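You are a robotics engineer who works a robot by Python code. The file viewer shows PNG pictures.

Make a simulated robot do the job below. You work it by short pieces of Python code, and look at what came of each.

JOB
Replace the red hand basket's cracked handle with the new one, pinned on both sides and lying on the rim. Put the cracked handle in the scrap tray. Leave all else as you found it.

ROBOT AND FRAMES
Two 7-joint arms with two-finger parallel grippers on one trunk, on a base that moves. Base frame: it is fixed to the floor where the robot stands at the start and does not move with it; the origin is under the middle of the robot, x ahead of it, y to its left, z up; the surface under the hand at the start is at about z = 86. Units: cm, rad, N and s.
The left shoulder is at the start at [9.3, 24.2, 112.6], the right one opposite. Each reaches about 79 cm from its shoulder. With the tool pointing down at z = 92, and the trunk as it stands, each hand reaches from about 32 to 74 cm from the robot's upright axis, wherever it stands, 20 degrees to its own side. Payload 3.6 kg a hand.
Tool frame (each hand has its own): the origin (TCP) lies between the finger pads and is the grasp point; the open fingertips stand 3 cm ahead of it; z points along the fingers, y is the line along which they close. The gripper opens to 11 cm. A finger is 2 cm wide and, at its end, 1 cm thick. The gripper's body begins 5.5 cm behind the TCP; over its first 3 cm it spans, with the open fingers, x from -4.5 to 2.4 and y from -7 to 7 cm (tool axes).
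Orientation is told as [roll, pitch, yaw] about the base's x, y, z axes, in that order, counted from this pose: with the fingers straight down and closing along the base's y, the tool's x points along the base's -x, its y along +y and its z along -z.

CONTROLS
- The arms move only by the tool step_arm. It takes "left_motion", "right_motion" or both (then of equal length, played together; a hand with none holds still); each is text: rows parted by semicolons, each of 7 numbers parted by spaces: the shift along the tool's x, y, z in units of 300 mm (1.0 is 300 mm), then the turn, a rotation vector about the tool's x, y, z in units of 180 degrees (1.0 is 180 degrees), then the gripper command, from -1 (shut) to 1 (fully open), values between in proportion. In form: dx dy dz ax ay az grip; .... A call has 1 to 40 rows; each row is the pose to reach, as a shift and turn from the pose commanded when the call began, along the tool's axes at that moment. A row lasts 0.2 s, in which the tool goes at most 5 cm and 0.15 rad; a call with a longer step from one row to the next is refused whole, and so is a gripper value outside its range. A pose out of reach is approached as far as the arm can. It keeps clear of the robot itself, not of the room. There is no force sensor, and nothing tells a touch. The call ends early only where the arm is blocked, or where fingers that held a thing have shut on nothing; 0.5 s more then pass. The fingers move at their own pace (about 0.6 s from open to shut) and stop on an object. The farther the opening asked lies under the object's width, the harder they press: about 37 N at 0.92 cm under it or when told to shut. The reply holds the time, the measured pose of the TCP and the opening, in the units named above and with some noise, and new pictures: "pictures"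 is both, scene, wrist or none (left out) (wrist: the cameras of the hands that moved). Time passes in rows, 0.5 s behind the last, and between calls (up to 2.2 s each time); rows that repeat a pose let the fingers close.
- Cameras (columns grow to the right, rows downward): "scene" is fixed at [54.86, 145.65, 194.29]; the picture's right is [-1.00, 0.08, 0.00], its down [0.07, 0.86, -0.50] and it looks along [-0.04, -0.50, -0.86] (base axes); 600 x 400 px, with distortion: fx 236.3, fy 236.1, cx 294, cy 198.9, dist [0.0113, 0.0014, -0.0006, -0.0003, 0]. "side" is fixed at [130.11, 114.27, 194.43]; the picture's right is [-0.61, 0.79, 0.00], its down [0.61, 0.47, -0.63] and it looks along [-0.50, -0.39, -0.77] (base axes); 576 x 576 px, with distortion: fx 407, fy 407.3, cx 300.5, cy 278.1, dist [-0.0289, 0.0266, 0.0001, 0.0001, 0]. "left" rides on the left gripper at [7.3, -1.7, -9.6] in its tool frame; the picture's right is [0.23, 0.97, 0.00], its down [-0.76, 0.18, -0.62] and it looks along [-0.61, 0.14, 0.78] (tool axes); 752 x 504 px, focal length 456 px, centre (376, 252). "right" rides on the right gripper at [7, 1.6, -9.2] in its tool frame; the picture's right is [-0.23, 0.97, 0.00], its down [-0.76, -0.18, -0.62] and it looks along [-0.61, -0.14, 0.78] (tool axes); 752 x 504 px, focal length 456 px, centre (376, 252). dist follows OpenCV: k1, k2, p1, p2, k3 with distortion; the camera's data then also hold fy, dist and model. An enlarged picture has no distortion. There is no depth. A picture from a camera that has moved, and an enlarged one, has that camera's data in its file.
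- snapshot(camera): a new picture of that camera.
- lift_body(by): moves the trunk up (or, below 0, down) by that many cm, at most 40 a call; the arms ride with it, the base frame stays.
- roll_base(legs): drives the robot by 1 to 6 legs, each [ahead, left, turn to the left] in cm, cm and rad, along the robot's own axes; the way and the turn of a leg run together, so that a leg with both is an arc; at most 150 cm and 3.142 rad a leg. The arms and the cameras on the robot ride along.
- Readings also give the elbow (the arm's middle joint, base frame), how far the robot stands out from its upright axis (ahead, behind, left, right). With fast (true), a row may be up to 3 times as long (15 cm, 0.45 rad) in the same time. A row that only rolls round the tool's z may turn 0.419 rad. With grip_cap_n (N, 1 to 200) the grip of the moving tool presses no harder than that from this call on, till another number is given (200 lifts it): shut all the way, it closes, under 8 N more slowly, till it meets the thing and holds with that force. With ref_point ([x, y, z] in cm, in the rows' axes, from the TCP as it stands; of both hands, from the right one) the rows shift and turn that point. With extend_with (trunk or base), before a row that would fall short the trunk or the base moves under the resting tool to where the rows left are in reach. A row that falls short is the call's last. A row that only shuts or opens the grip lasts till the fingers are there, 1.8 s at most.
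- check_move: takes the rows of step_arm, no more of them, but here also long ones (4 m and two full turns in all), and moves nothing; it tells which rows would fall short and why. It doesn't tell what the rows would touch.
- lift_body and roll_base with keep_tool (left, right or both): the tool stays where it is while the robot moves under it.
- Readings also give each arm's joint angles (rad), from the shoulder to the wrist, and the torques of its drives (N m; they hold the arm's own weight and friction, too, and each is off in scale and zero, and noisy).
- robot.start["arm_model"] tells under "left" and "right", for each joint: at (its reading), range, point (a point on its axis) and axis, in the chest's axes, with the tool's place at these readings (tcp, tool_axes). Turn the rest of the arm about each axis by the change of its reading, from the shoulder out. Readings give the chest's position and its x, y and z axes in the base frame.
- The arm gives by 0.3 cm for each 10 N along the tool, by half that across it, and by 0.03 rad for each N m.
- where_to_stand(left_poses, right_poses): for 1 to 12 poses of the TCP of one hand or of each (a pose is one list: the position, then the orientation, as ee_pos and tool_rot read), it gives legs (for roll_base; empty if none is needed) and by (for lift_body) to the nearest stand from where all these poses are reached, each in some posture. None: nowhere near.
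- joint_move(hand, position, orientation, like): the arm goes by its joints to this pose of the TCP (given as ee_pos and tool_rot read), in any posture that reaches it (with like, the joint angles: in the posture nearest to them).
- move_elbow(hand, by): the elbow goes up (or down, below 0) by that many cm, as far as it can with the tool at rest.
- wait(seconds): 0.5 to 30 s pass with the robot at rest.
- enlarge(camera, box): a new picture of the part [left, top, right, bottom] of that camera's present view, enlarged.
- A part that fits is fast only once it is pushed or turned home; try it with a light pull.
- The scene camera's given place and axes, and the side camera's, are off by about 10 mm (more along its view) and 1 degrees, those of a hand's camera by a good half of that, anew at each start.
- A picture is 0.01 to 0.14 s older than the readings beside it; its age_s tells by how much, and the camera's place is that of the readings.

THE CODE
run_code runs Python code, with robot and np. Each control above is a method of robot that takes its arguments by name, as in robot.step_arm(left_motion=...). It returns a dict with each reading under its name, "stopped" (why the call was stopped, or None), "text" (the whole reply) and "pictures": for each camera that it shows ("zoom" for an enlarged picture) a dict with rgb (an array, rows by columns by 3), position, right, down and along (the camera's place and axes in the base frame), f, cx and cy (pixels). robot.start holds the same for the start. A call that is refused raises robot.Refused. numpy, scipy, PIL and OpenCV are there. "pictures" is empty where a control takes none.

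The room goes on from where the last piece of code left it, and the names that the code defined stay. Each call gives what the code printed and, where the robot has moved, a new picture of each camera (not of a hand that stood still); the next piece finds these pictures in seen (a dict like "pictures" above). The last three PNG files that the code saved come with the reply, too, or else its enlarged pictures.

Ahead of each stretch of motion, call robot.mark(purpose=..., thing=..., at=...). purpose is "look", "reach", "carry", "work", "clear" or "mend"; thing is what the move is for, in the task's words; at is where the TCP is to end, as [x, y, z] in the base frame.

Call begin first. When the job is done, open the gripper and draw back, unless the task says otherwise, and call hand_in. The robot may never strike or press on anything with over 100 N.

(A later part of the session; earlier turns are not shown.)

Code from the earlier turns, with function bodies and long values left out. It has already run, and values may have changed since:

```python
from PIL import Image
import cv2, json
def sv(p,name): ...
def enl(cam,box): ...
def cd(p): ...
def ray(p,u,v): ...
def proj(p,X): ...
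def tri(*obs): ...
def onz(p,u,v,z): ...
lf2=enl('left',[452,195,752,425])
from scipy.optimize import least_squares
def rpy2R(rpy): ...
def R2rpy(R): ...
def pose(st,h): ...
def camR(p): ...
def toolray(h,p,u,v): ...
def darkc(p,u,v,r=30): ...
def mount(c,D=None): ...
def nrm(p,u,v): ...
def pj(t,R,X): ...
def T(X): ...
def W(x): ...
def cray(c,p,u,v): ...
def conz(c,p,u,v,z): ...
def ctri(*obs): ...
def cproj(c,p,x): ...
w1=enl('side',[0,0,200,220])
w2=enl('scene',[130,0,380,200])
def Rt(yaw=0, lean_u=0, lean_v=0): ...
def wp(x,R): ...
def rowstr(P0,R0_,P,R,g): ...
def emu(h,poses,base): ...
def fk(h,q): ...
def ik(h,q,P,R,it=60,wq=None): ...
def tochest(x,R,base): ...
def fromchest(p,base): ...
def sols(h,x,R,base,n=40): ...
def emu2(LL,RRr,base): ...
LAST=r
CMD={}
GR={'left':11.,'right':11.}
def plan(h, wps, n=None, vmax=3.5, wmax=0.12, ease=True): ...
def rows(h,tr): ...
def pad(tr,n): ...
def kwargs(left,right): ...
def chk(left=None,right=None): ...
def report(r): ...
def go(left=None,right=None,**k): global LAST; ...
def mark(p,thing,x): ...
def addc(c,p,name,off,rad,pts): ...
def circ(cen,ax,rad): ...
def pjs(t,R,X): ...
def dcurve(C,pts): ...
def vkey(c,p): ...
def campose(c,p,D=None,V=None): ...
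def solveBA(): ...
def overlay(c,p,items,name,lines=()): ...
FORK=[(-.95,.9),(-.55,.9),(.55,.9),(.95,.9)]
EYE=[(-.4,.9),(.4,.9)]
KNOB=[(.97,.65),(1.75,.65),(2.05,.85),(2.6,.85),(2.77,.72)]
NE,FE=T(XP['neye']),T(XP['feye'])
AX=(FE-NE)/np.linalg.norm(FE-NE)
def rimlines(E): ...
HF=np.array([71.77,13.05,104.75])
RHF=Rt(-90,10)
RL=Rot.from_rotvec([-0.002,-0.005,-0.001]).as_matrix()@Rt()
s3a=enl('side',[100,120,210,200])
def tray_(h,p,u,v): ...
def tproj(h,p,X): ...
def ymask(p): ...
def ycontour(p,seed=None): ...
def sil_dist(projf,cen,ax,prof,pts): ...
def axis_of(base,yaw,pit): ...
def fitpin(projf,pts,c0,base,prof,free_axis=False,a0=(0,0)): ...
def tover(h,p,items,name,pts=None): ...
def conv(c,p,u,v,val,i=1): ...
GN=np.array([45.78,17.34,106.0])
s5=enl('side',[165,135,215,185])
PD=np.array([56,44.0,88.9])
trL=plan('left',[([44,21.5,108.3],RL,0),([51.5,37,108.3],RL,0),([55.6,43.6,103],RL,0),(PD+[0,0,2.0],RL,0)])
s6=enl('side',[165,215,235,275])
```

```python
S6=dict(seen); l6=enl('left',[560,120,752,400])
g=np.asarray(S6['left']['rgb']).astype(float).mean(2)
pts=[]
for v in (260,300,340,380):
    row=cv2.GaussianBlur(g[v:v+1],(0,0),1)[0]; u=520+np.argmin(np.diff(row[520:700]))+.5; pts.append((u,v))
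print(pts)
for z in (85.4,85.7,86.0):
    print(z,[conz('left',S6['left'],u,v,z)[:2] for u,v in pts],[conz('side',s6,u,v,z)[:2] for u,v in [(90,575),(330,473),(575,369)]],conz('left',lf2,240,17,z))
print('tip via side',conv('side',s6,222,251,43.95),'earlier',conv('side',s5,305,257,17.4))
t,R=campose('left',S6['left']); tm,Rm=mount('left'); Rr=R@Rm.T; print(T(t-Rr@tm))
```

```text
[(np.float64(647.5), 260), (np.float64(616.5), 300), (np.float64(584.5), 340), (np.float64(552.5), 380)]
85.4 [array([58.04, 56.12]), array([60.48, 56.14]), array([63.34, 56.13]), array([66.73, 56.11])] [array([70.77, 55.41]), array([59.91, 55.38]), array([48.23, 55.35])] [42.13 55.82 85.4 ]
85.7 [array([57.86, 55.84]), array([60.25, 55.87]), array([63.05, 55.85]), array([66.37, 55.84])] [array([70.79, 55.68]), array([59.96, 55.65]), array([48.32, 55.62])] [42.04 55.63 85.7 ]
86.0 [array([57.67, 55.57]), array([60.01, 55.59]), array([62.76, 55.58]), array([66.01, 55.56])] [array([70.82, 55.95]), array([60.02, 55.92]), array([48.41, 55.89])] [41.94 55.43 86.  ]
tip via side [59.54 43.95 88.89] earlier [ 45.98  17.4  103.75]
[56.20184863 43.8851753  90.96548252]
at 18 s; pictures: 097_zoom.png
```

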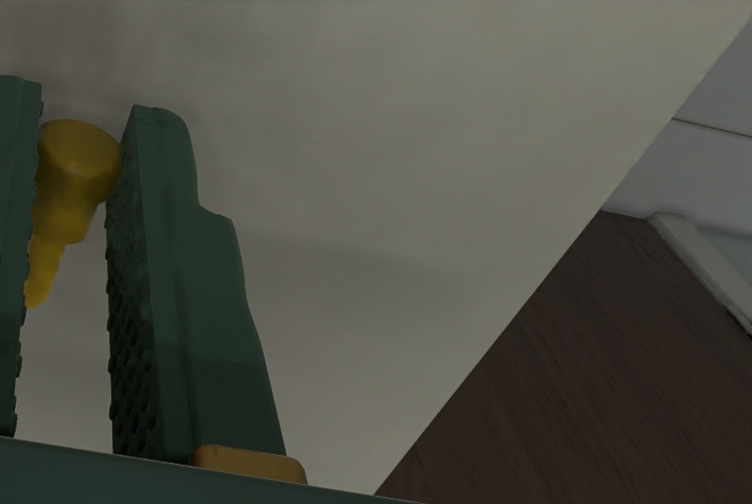

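```python
PD=np.array([56,44.0,88.8])
trL=[(PD+[0,0,d],RL,0) for d in (1.6,0.9,0.35,0.08,0)]+[(PD,RL,1.7),(PD,RL,2.8)]
mark('carry','near pin',PD); r=go(trL)
l7=enl('left',[270,150,470,330]); s7=enl('side',[180,225,220,265]); c7=enl('scene',[240,105,270,130])
```

```text
t 19.4 stopped None chest [21.01, -3.49, 113.07]
left [56.02 44.02 88.93] err [0.02 0.02 0.13] [ 0.002  0.003 -0.002] gap 2.8 elbow [ 31.  59. 113.] 
   q [1.871, 1.374, -1.833, 2.016, 2.026, -1.689, 1.148] tau [7.4, -1.94, 4.45, 0.3, 0.15, 0.21, -0.03]
right [ 71.8   12.95 104.84] err [ 0.03 -0.1   0.09] [ 0.    -0.002  0.003] gap 1.89 elbow [ 52. -11. 118.] 
   q [1.972, -0.175, -1.518, 0.737, -1.976, 1.93, -1.262] tau [19.32, 2.1, 6.64, -1.71, 0.43, 0.06, 0.01]
at 19 s; pictures: scene, left, side, 099_zoom.png, 100_zoom.png, 101_zoom.png
```

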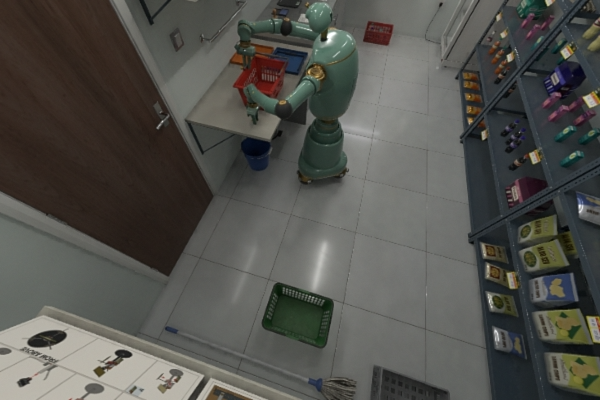

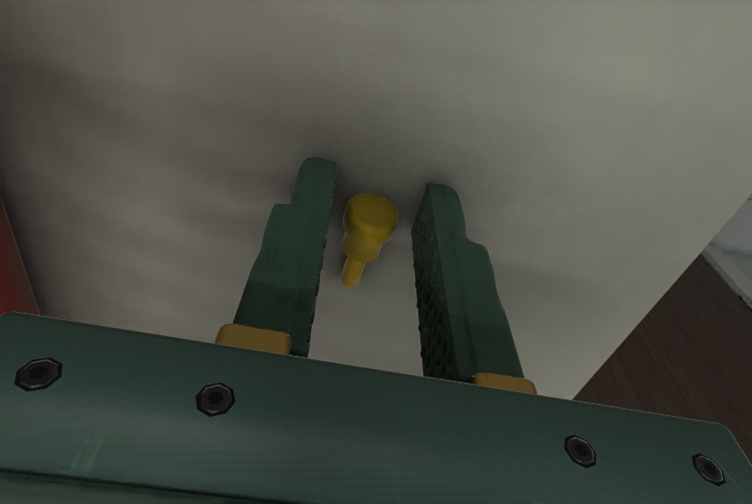

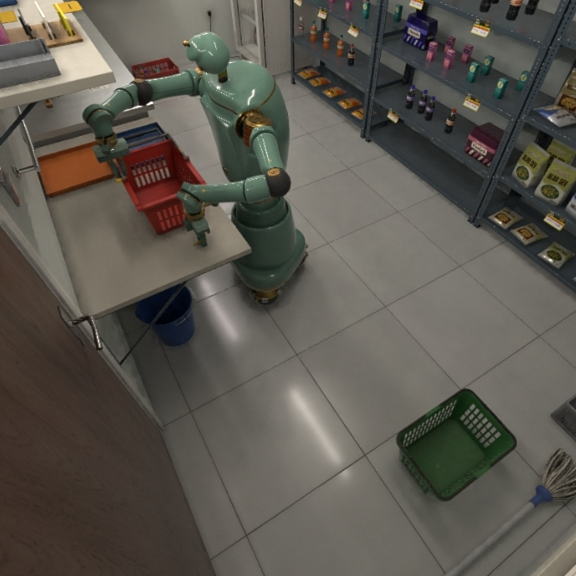

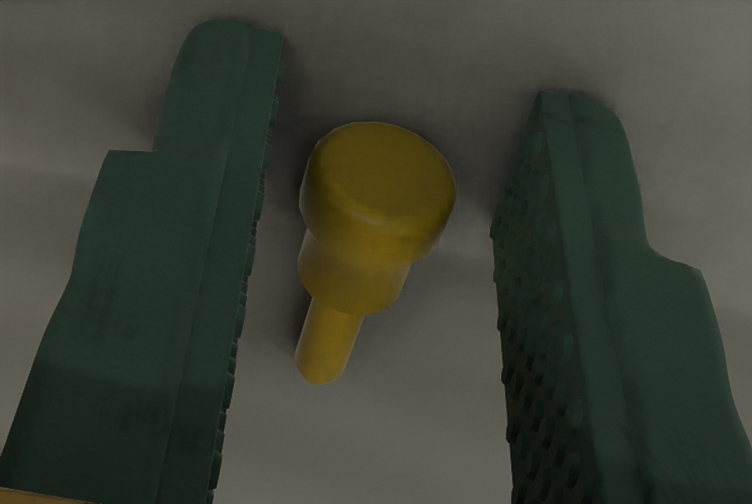

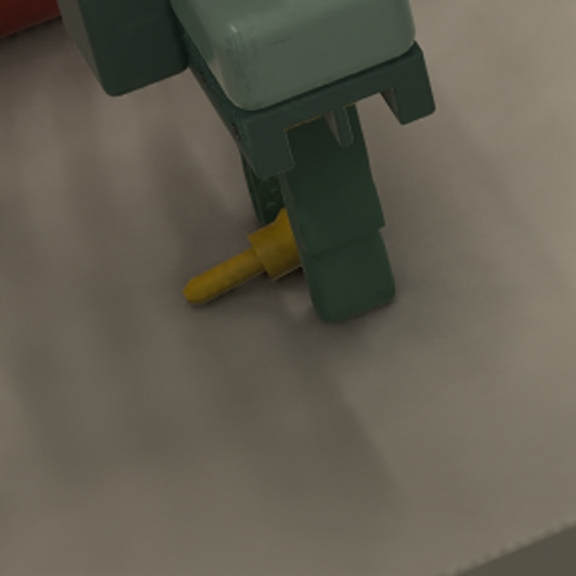

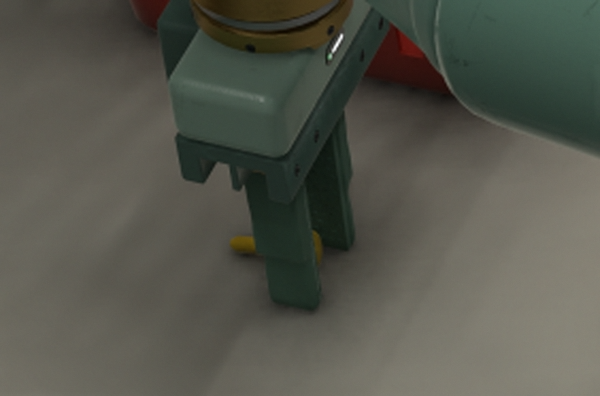

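```python
HN=np.array([47.98,12.9,104.7]); RHN=Rt(-90,15)
GF=np.array([74.08,17.36,106.0])
trR=[(HF,RHF,3.2),(HF+[0,0,.05],RHF,4.2)]; g0=GR['right']; GR['right']=4.2
trR+=plan('right',[([71.7,12.4,108.3],RHF,4.2),([68,12,109.8],RHF,4.2),([52,11.6,109.8],RHN,4.2),([48.05,11.9,108.3],RHN,4.2),(HN,RHN,3.8)],n=16); GR['right']=g0
trL=plan('left',[(PD+[0,0,3],RL,3.4),([56.6,43.8,104],RL,3.4),([61,37,109.5],RL,3.4),([71.5,21,110],RL,3.4),(GF+[0,0.05,2.4],RL,3.4),(GF,RL,3.4)],n=25)
chk(trL,trR)
print(np.array([t[0] for t in trL]).round(1))
```

```text
check: every row is in reach
[[ 56.   44.   89. ]
 [ 56.   44.   89.8]
 [ 56.   44.   91. ]
 [ 56.   44.   92.6]
 [ 56.   44.   94.9]
 [ 56.1  44.   97.7]
 [ 56.3  43.9 100.5]
 [ 56.5  43.8 102.9]
 [ 56.8  43.6 104.9]
 [ 57.8  42.1 106.8]
 [ 59.2  39.9 108.5]
 [ 60.6  37.5 109.4]
 [ 62.   35.5 109.6]
 [ 63.3  33.4 109.7]
 [ 64.8  31.2 109.8]
 [ 66.2  28.9 109.9]
 [ 67.7  26.6 109.9]
 [ 69.2  24.3 110. ]
 [ 70.7  22.2 110. ]
 [ 72.2  20.  109.9]
 [ 73.7  18.  109.1]
 [ 74.1  17.4 108.2]
 [ 74.1  17.4 107.1]
 [ 74.1  17.4 106.3]
 [ 74.1  17.4 106. ]]
at 19 s; pictures: scene, side
```

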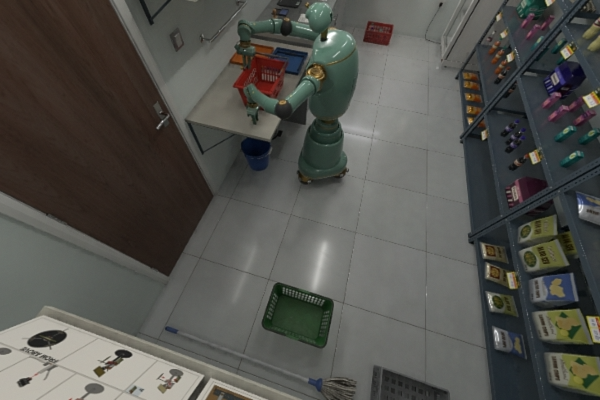

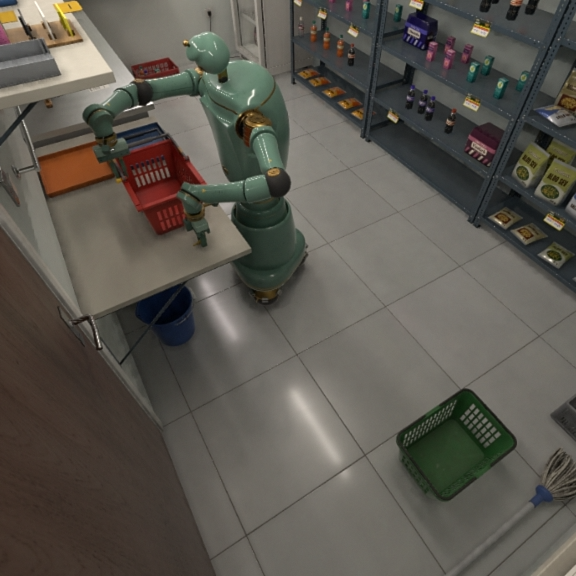

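```python
trL=plan('left',[(PD+[0,0,3],RL,3.4),([56.6,43.8,104],RL,3.4),([61,37,110],RL,3.4),([71.5,21,110.8],RL,3.4),(GF+[0,0.05,3.0],RL,3.4),(GF,RL,3.4)],n=25)
mark('reach','far pin and basket rim',GF); r=go(trL,trR); ST8=r
l8=enl('left',[270,40,490,270]); r8=enl('right',[250,0,560,260]); s8=enl('side',[100,120,210,200])
overlay('left',l8,[(FE,AX,FORK,(0,255,0)),(FE,AX,KNOB,(0,200,255))],'o1.png',rimlines(FE))
overlay('right',r8,[(NE,AX,FORK,(0,255,0))],'o2.png',rimlines(NE))
overlay('side',s8,[(NE,AX,FORK[::3],(0,255,0)),(FE,AX,FORK[::3],(0,255,0))],'o3.png')
```

```text
t 24.7 stopped None chest [20.99, -3.59, 112.93]
left [ 74.18  17.39 106.2 ] err [0.1  0.03 0.2 ] [-0.     0.001 -0.002] gap 3.39 elbow [ 52.  36. 122.] 
   q [2.086, 0.318, -1.7, 1.115, 2.539, -2.054, 1.477] tau [16.3, -0.64, 3.86, -0.69, 0.04, -0.01, -0.11]
right [ 47.86  12.77 104.71] err [-0.12 -0.13  0.01] [0.    0.001 0.004] gap 3.85 elbow [ 54. -19. 115.] 
   q [1.822, 0.075, -1.262, 1.946, -2.128, 1.946, -0.314] tau [13.91, 1.29, 8.52, -1.87, 0.15, -0.17, -0.07]
at 25 s; pictures: scene, right, left, side, o1.png, o2.png, o3.png
```

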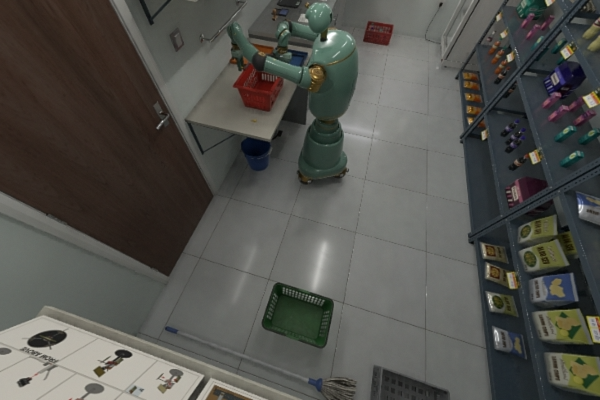

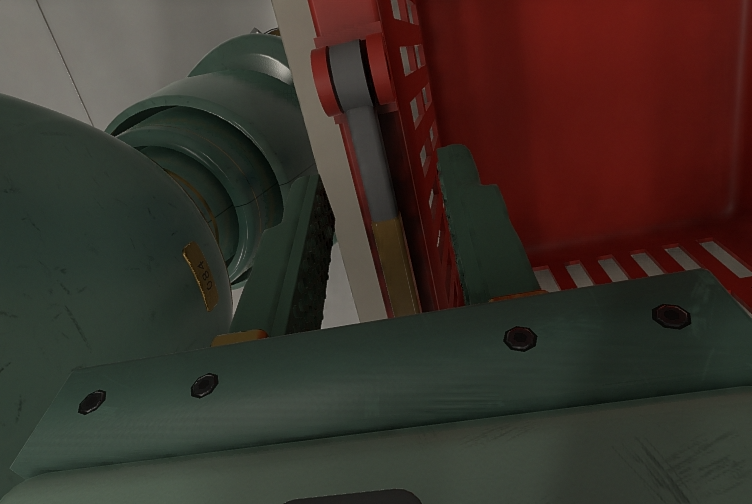

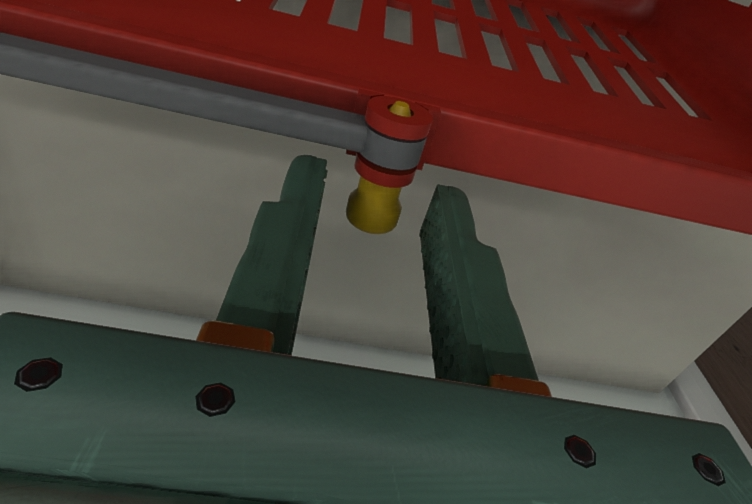

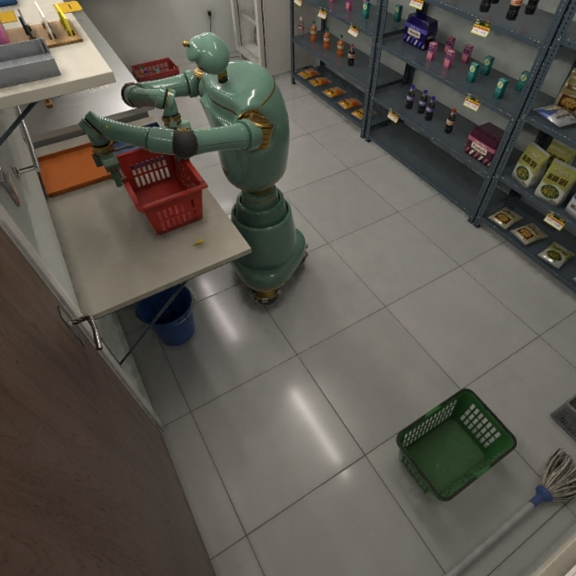

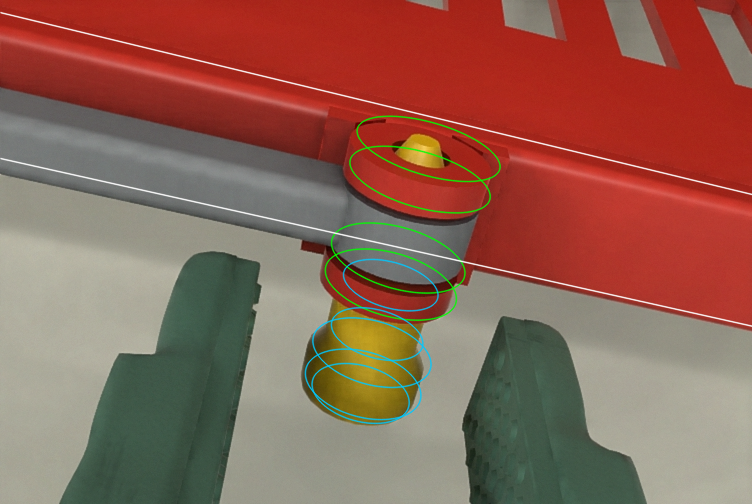

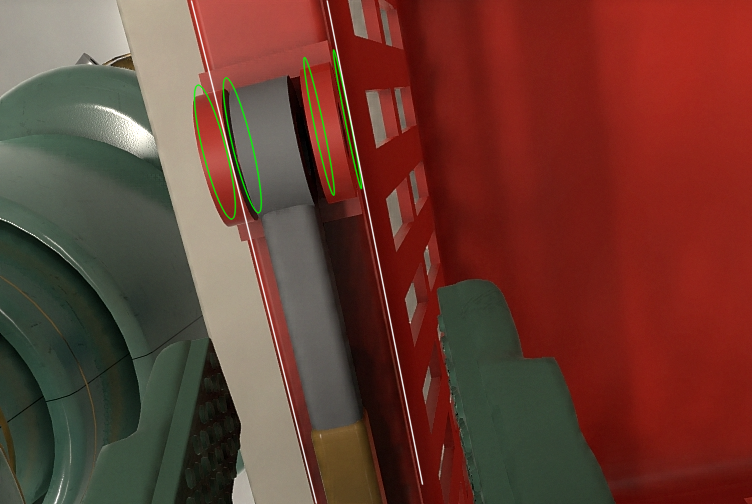

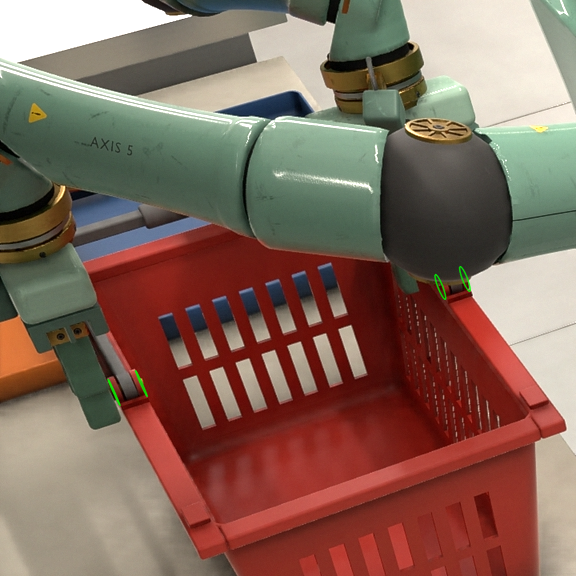

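```python
def fitring(h,p,obs,c0,ax):
    ax=np.array(ax,float)
    def res(x): return np.concatenate([dcurve(tproj(h,p,circ(x+off*ax,ax,rad)),np.array(pts,float)) for off,rad,pts in obs])
    s=least_squares(res,c0,loss='soft_l1',f_scale=2,x_scale=.1); return s.x.round(3),np.abs(s.fun).mean().round(2)
x,e=fitring('left',l8,[(0.95,.9,[(353,140),(375,168),(420,186),(465,187),(493,171)]),(0.55,.9,[(345,178),(370,204),(415,219),(455,219),(485,203)]),(-.95,.9,[(322,282),(345,308),(390,322),(425,320),(450,306)])],[2.3,0,2.3],[1,0,0]); print('far fork in left tool',x,e)
pts=ycontour(l8,(365,385))[::5]; print(fitpin(lambda X:tproj('left',l8,X),pts[pts[:,1]>330],[2.3,0,2.3],-1,KNOB))
# rim edges in right tool
for u,v in [(200,74),(241,240),(327,41),(360,215)]:
    o,d=tray_('right',r8,u,v); o=CMD['right'][0]+CMD['right'][1]@o; d=CMD['right'][1]@d; print((o+d*(102.95-o[2])/d[2]).round(2))
tover('left',l8,[(x,[-1,0,0],KNOB,(0,200,255)),(x,[1,0,0],FORK,(0,255,0))],'o1.png')
```

```text
far fork in left tool [ 2.143 -0.022  2.598] 1.96
(array([1.42192217, 0.12837361, 3.66738395]), np.float64(0.709979211153211))
[ 47.13  18.56 102.95]
[ 47.12  16.16 102.95]
[ 49.03  18.56 102.95]
[ 49.    16.13 102.95]
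at 25 s; pictures: o1.png
```

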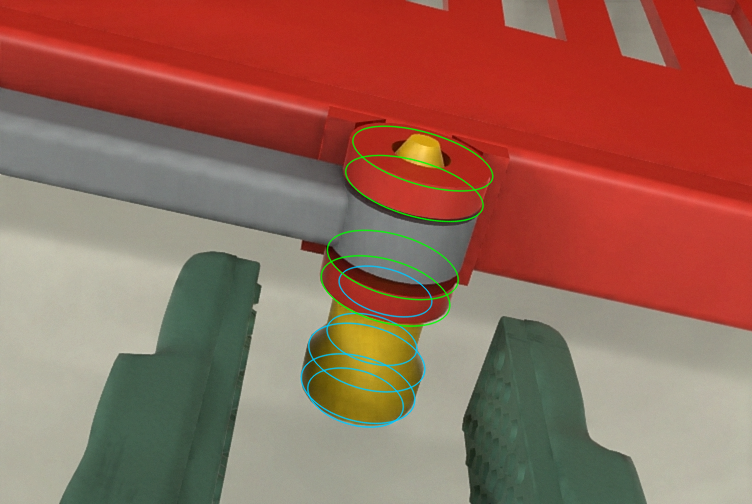

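```python
HN=np.array([48.06,12.9,104.7]); GF=np.array([74.1,17.35,105.75])
mark('reach','far pin and basket rim',GF)
r=go([(GF,RL,3.0),(GF,RL,2.6),(GF,RL,0)],[(HN,RHN,2.8),(HN,RHN,0),(HN,RHN,0)])
l9a=enl('left',[290,60,490,250])
trL=[(GF+AX*d,RL,0.0) for d in (0.1,0.3,0.6,0.95,1.3,1.65,2.0,2.35,2.7,3.05,3.3)]
mark('work','far pin',trL[-1][0]); r=go(trL); CMD9=CMD['left']
l9=enl('left',[290,0,530,250]); s9=enl('side',[95,155,145,205]); c9=enl('scene',[222,55,262,85])
```

```text
t 25.8 stopped None chest [20.99, -3.59, 112.93]
left [ 74.1   17.35 105.94] err [-0.    0.    0.19] [ 0.     0.003 -0.002] gap 1.47 elbow [ 52.  36. 122.] 
   q [2.082, 0.319, -1.7, 1.121, 2.534, -2.049, 1.475] tau [15.78, -0.77, 3.98, -0.62, 0.23, -0.06, -0.13]
right [ 47.94  12.75 104.57] err [-0.12 -0.15 -0.13] [0.    0.001 0.006] gap 1.85 elbow [ 54. -19. 115.] 
   q [1.822, 0.075, -1.264, 1.941, -2.126, 1.944, -0.318] tau [13.75, 1.45, 8.19, -1.72, 0.17, -0.06, 0.01]
t 28.3 stopped None chest [21.0, -3.59, 112.93]
left [ 77.51  17.41 105.76] err [0.11 0.06 0.01] [ 0.     0.004 -0.002] gap 1.47 elbow [ 53.  32. 120.] 
   q [2.042, 0.197, -1.681, 0.834, 2.524, -2.103, 1.347] tau [17.2, 0.61, 3.23, -0.5, 0.03, 0.06, -0.07]
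right [ 47.98  12.76 104.57] err [-0.08 -0.14 -0.13] [ 0.002 -0.005  0.002] gap 1.84 elbow [ 54. -19. 115.] 
   q [1.824, 0.075, -1.264, 1.944, -2.131, 1.943, -0.314] tau [13.55, 0.83, 8.08, -1.27, 0.63, 0.12, 0.02]
at 28 s; pictures: scene, right, left, side, 113_zoom.png, 114_zoom.png, 115_zoom.png
```

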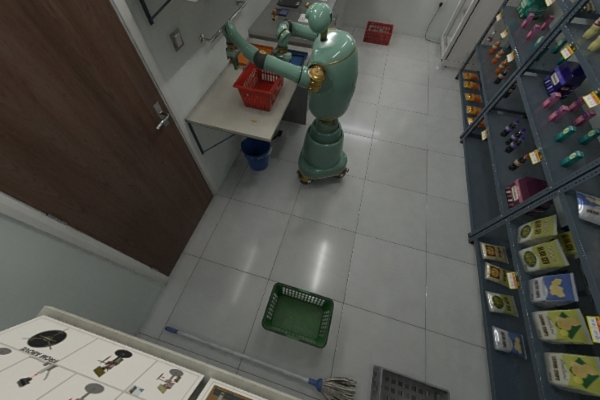

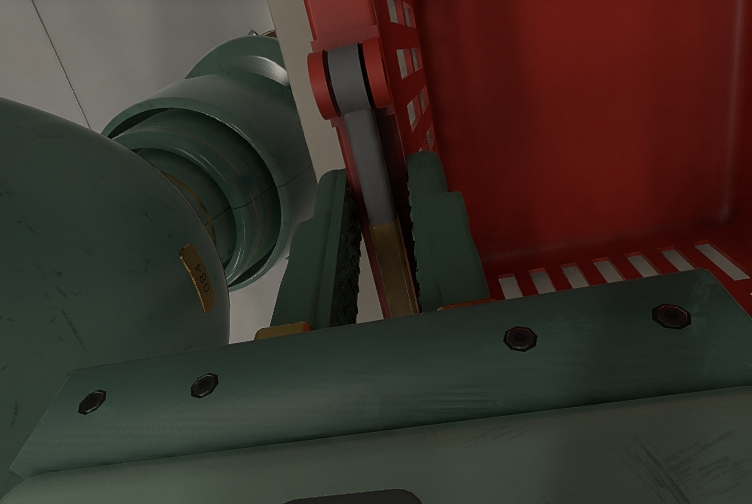

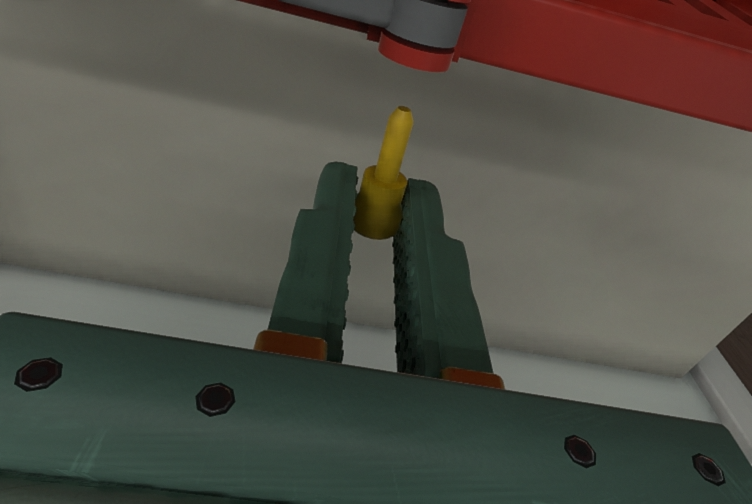

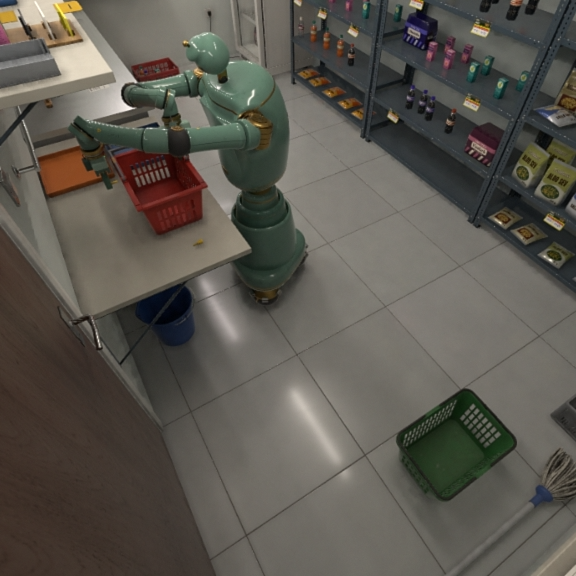

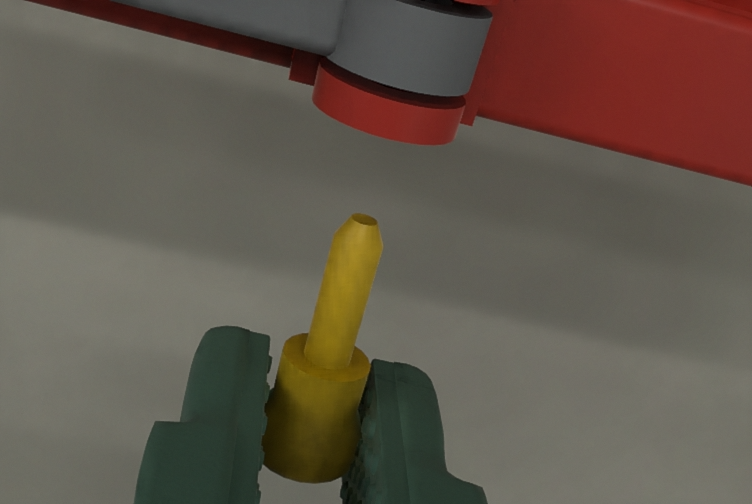

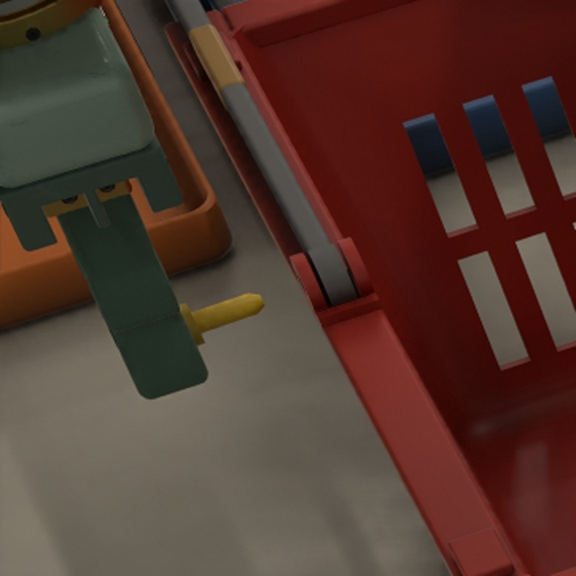

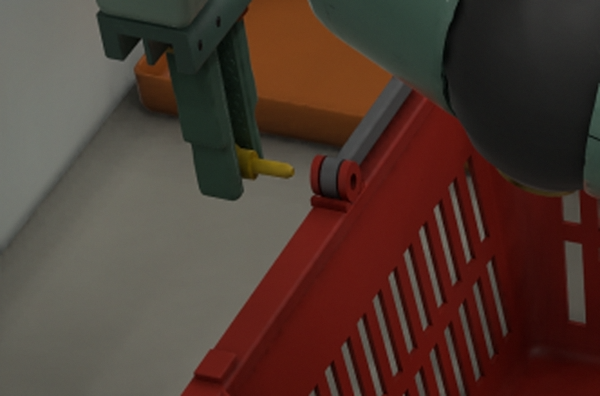

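```python
S9=dict(seen); r9=enl('right',[280,20,440,140])
RO=Rt(-180,0,-15); gO=np.array([57.3,-2.62,103.78]); GO=gO-2.42*RO[:,2]
trR=[(HN,RHN,3.2),(HN+[0,0,.05],RHN,4.2)]; g0=GR['right']; GR['right']=4.2
trR+=plan('right',[([48.1,12.0,108.6],RHN,4.2),([51.5,6,110.3],Rt(-135,7,-7),4.2),(GO-3*RO[:,2],RO,4.0),(GO,RO,3.6)]); GR['right']=g0
print(len(trR),GO); chk(None,trR)
mark('reach','cracked handle',GO); r=go(None,trR)
r10=enl('right',[230,40,560,300]); s10=enl('side',[100,110,210,200])
GRIP=[(-4.9,.95),(-2.5,.95),(0,.95),(2.5,.95),(4.9,.95)]
overlay('right',r10,[([59.85,-2.65,103.75],AX,GRIP,(0,255,0))],'o1.png')
overlay('side',s10,[(NE,AX,FORK[::3],(0,255,0)),(FE,AX,FORK[::3],(0,255,0))],'o3.png')
```

```text
22 [ 56.67365791  -2.62       106.1175405 ]
check: every row is in reach
t 33.5 stopped None chest [20.98, -3.58, 112.96]
left [ 77.48  17.4  105.77] err [0.08 0.05 0.02] [ 0.     0.003 -0.002] gap 1.47 elbow [ 53.  32. 120.] 
   q [2.042, 0.197, -1.681, 0.838, 2.522, -2.1, 1.347] tau [17.56, -0.14, 3.13, -0.67, -0.01, 0.02, -0.11]
right [ 56.68  -2.69 106.11] err [ 0.01 -0.07 -0.01] [-0.003 -0.     0.002] gap 3.72 elbow [ 52. -30. 117.] 
   q [1.897, 0.442, -1.281, 2.072, -2.428, 2.32, 0.759] tau [14.48, 0.64, 8.13, -2.07, -0.06, -0.13, -0.04]
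at 34 s; pictures: scene, right, side, o1.png, o3.png
```

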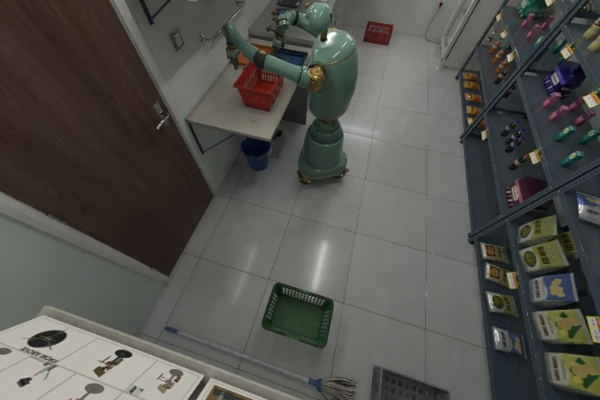

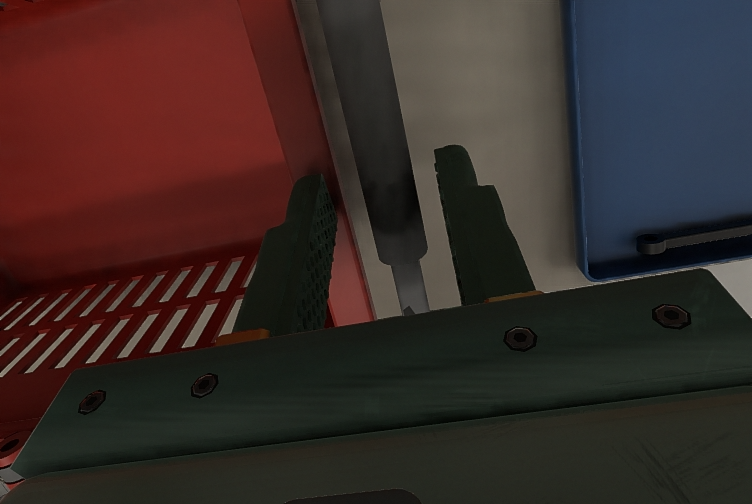

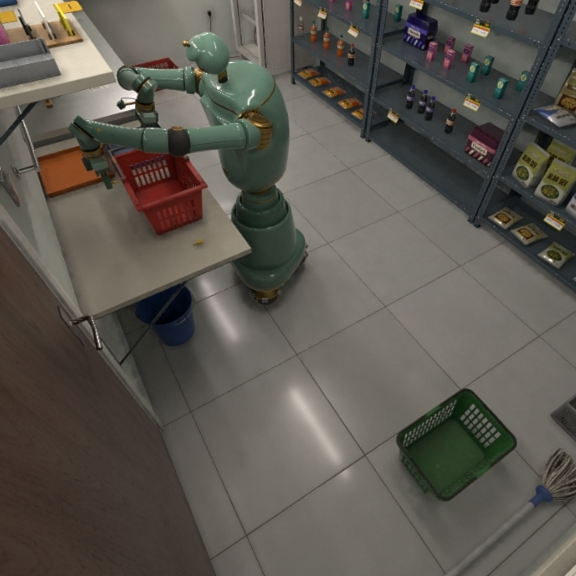

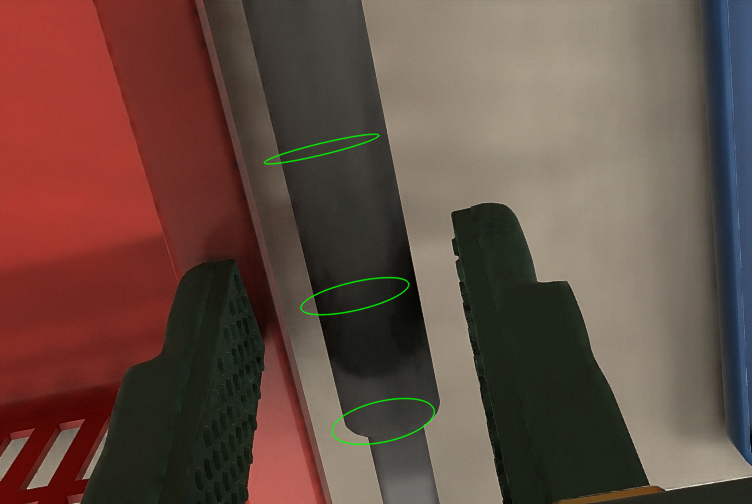

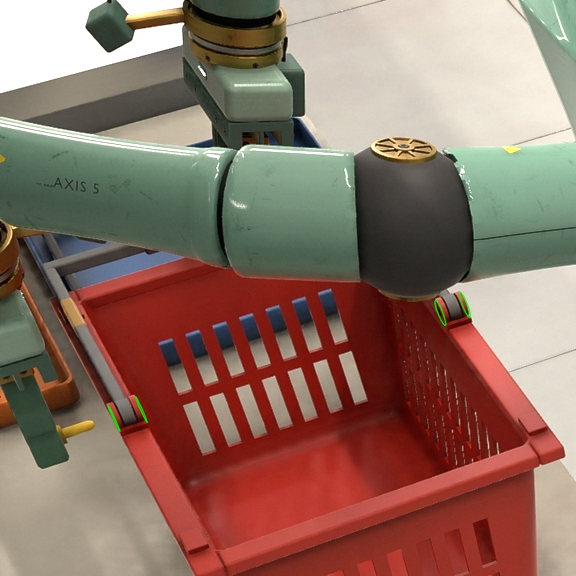

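```python
S10=dict(seen); CMD10=CMD['right']
def cmdz(h,p,u,v,z,C=None):
    C=C or CMD[h]; o,d=tray_(h,p,u,v); o=C[0]+C[1]@o; d=C[1]@d; return (o+d*(z-o[2])/d[2]).round(2)
for a,b in [((243,0),(361,0)),((340,412),(440,402))]:
    A,B=cmdz('right',r10,*a,103.75),cmdz('right',r10,*b,103.75); print(A,B,(A+B)/2)
r10b=enl('right',[615,200,752,292]); r10c=enl('right',[0,410,100,504]); s10n=enl('side',[172,142,204,174])
```

```text
[ 62.25  -2.   103.75] [ 61.85  -3.75 103.75] [ 62.05   -2.875 103.75 ]
[ 55.31  -1.94 103.75] [ 55.15  -3.75 103.75] [ 55.23   -2.845 103.75 ]
at 34 s; pictures: 123_zoom.png, 124_zoom.png, 125_zoom.png
```

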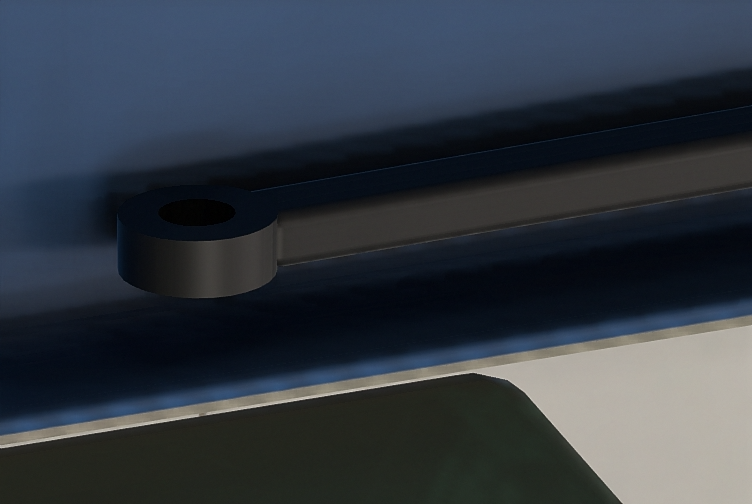

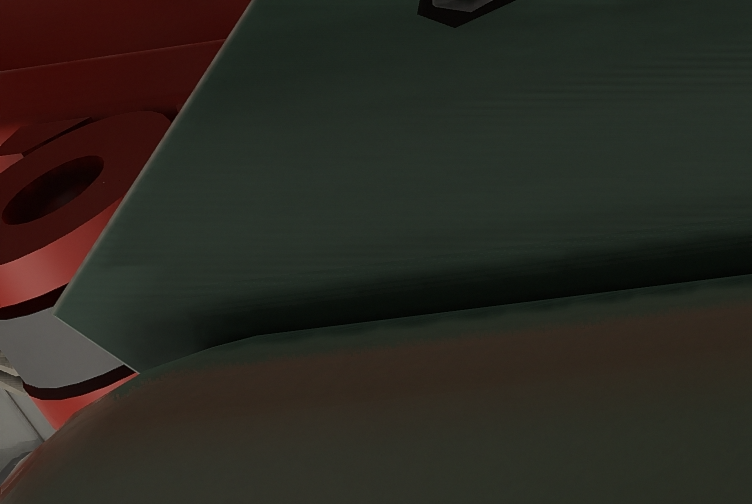

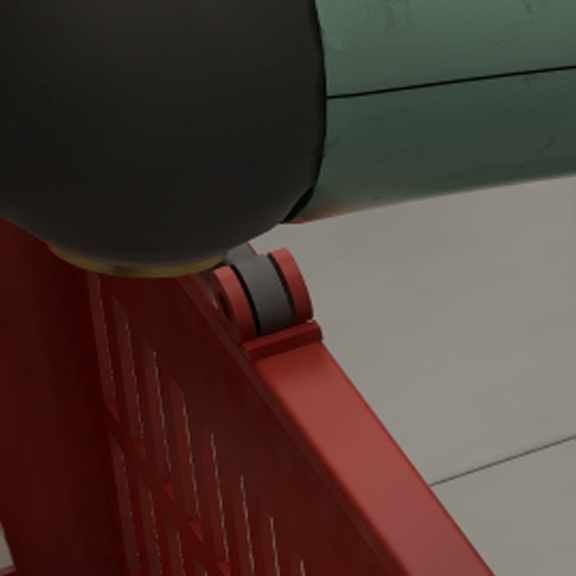

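```python
print('cam housing',conv('side',s10,85,25,-4.8)-GO)
for u,v in [(92,420),(70,350),(50,290)]: print('rail side',conz('side',w1,u,v,114.2))
for u,v in [(212,80),(245,45),(279,8)]: print('rail scene',conz('scene',w2,u,v,114.2))
GO=np.array([GO[0],-2.84,106.08])
mark('reach','cracked handle',GO); r=go(None,[(GO,RO,3.0),(GO,RO,0)])
r11a=enl('right',[0,410,100,504]); r11=enl('right',[230,40,560,300]); l11=enl('left',[290,0,530,250])
trR=[(GO+[0,0,d],RO,0) for d in (0.2,0.7,1.5,2.3,2.9,3.1)]
mark('carry','cracked handle',trR[-1][0]); r=go(None,trR)
s11=enl('side',[100,110,210,200])
```

```text
cam housing [ 6.51634209 -2.18       13.3424595 ]
rail side [ 95.54   7.38 114.2 ]
rail side [ 95.44 -11.73 114.2 ]
rail side [ 95.49 -30.68 114.2 ]
rail scene [ 95.58  11.82 114.2 ]
rail scene [ 95.29 -12.95 114.2 ]
rail scene [ 95.24 -43.67 114.2 ]
t 34.2 stopped None chest [20.97, -3.58, 112.97]
left [ 77.48  17.4  105.77] err [0.08 0.05 0.02] [ 0.     0.003 -0.002] gap 1.47 elbow [ 53.  32. 120.] 
   q [2.042, 0.197, -1.681, 0.838, 2.52, -2.1, 1.347] tau [17.78, 0.42, 3.07, -0.87, 0.09, 0.02, -0.15]
right [ 56.66  -2.82 106.17] err [-0.02  0.02  0.09] [-0.001 -0.     0.003] gap 1.68 elbow [ 52. -31. 117.] 
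   q [1.895, 0.45, -1.278, 2.08, -2.426, 2.32, 0.757] tau [13.61, 1.41, 7.69, -1.97, 0.11, -0.01, -0.08]
t 35.9 stopped None chest [20.98, -3.6, 112.96]
left [ 77.48  17.39 105.77] err [0.08 0.04 0.02] [ 0.     0.003 -0.002] gap 1.47 elbow [ 53.  32. 120.] 
   q [2.042, 0.197, -1.681, 0.838, 2.522, -2.1, 1.347] tau [18.13, 0.07, 3.37, -0.56, 0.06, 0.03, -0.14]
right [ 56.83  -2.84 109.4 ] err [0.16 0.   0.22] [-0.003  0.002  0.002] gap 1.68 elbow [ 52. -31. 119.] 
   q [1.972, 0.442, -1.26, 2.025, -2.374, 2.353, 0.71] tau [14.84, 0.83, 7.86, -2.93, 0.0, -0.08, -0.1]
at 36 s; pictures: scene, right, side, 128_zoom.png, 129_zoom.png, 131_zoom.png
```

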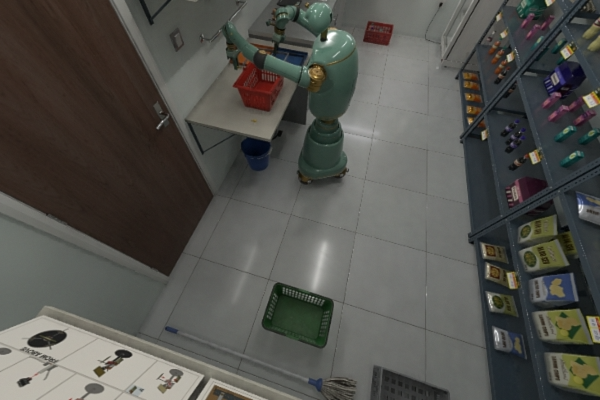

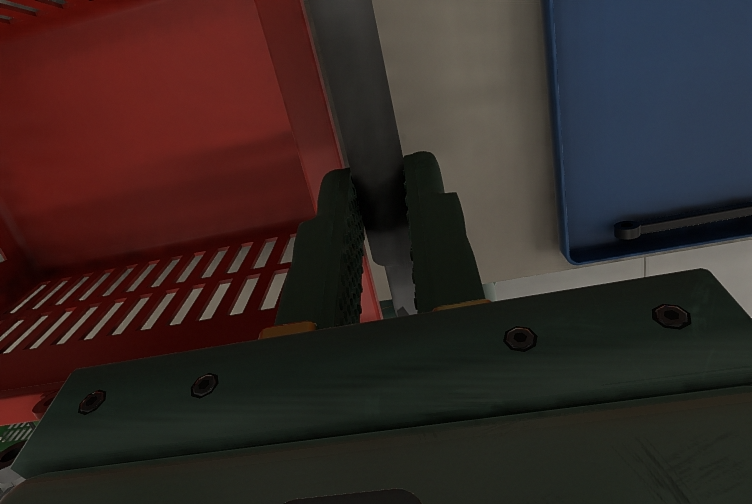

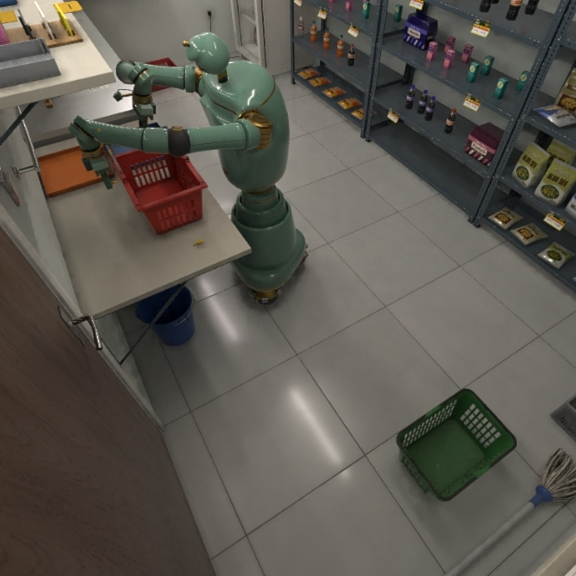

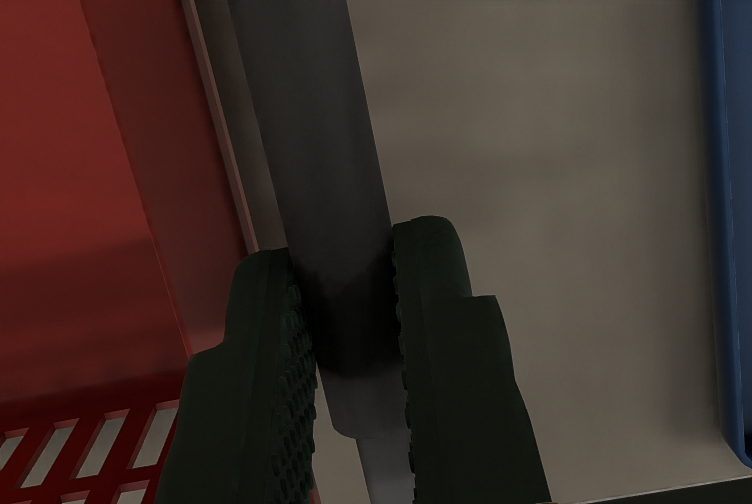

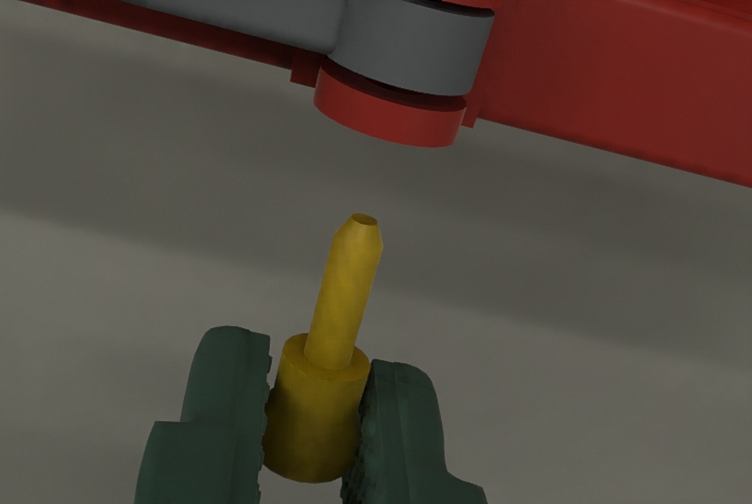

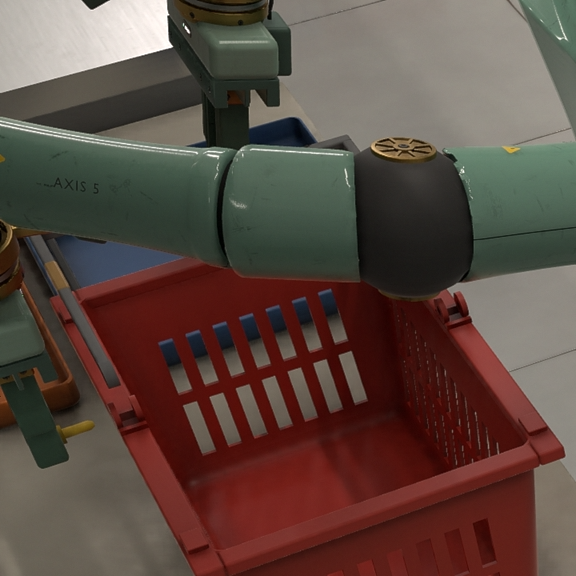

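```python
s11b=enl('side',[95,155,145,205]); c11=enl('scene',[222,55,262,85]); r11b=enl('right',[0,410,100,504]); l11b=enl('left',[290,0,530,250])
overlay('side',s11b,[(FE+[0,0,3.1],AX,EYE,(0,255,0)),(FE,AX,FORK[::3],(0,255,0))],'o1.png')
sv(l11b,'o2.png'); Image.fromarray(np.clip(np.hstack([r11a['rgb'][:,:376],r11b['rgb'][:,:376]])*1.8,0,255).astype(np.uint8)).save('o3.png')
```

```text
at 36 s; pictures: o1.png, o2.png, o3.png
```

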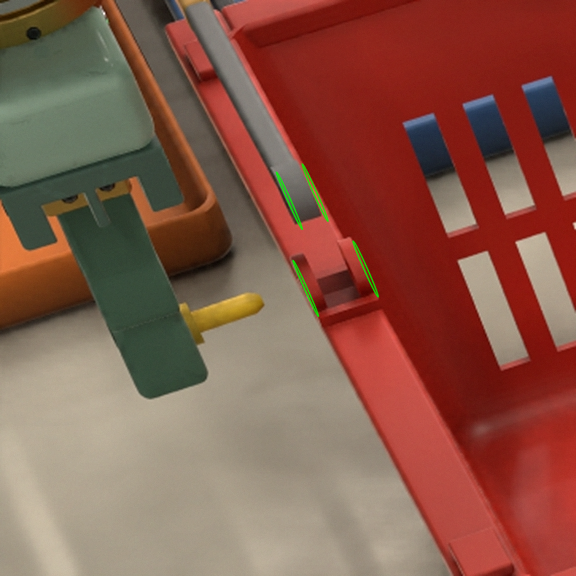

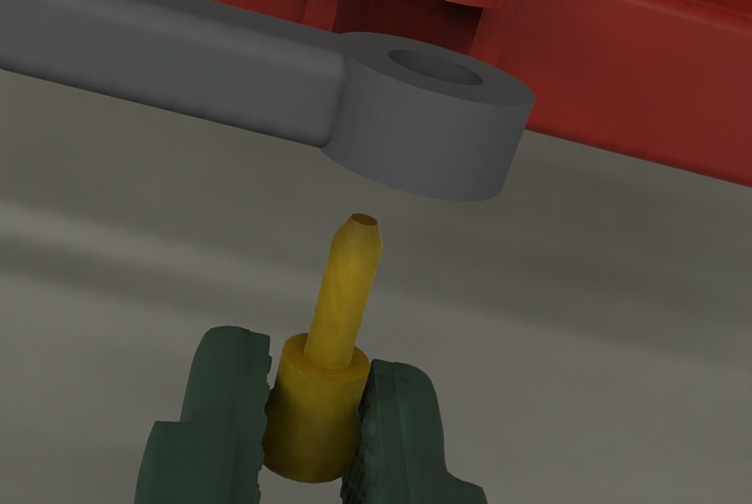

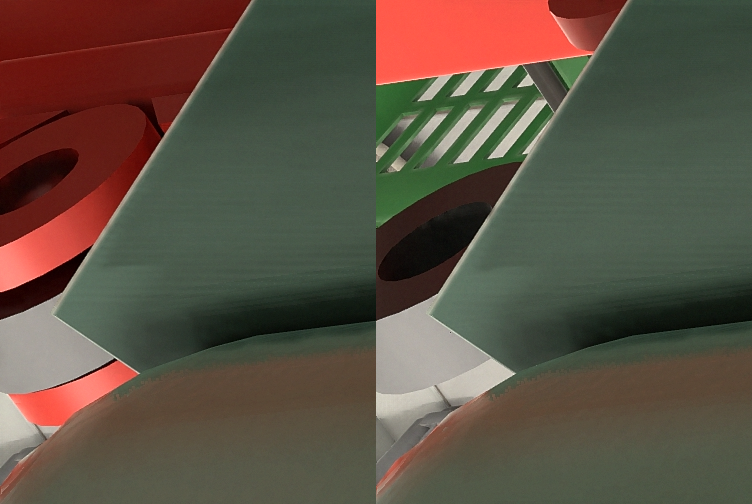

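```python
SP=np.array([83.3,-37.2,89.35])
trR=plan('right',[([58.5,-12,109.4],RO,0),([72,-29,108.3],RO,0),([81.5,-36.3,99],RO,0),(SP+[0,0,3.0],RO,0)])
print(len(trR)); chk(None,trR)
mark('carry','cracked handle',SP); r=go(None,trR)
s12=enl('side',[25,115,135,215]); c12=enl('scene',[220,25,290,75])
```

```text
20
check: every row is in reach
t 40.2 stopped None chest [21.01, -3.61, 112.91]
left [ 77.51  17.39 105.76] err [0.11 0.04 0.01] [ 0.     0.003 -0.002] gap 1.47 elbow [ 53.  32. 120.] 
   q [2.044, 0.199, -1.681, 0.838, 2.522, -2.101, 1.349] tau [18.0, -0.31, 3.21, -0.61, 0.08, -0.01, -0.1]
right [ 83.39 -37.29  92.45] err [ 0.09 -0.09  0.1 ] [-0.003  0.002  0.002] gap 1.68 elbow [ 49. -36. 110.] 
   q [1.665, 0.651, -1.344, 0.724, -2.248, 1.613, -0.417] tau [19.24, 2.35, 6.55, 0.23, 0.15, -0.27, -0.02]
at 40 s; pictures: scene, right, side, 139_zoom.png, 140_zoom.png
```

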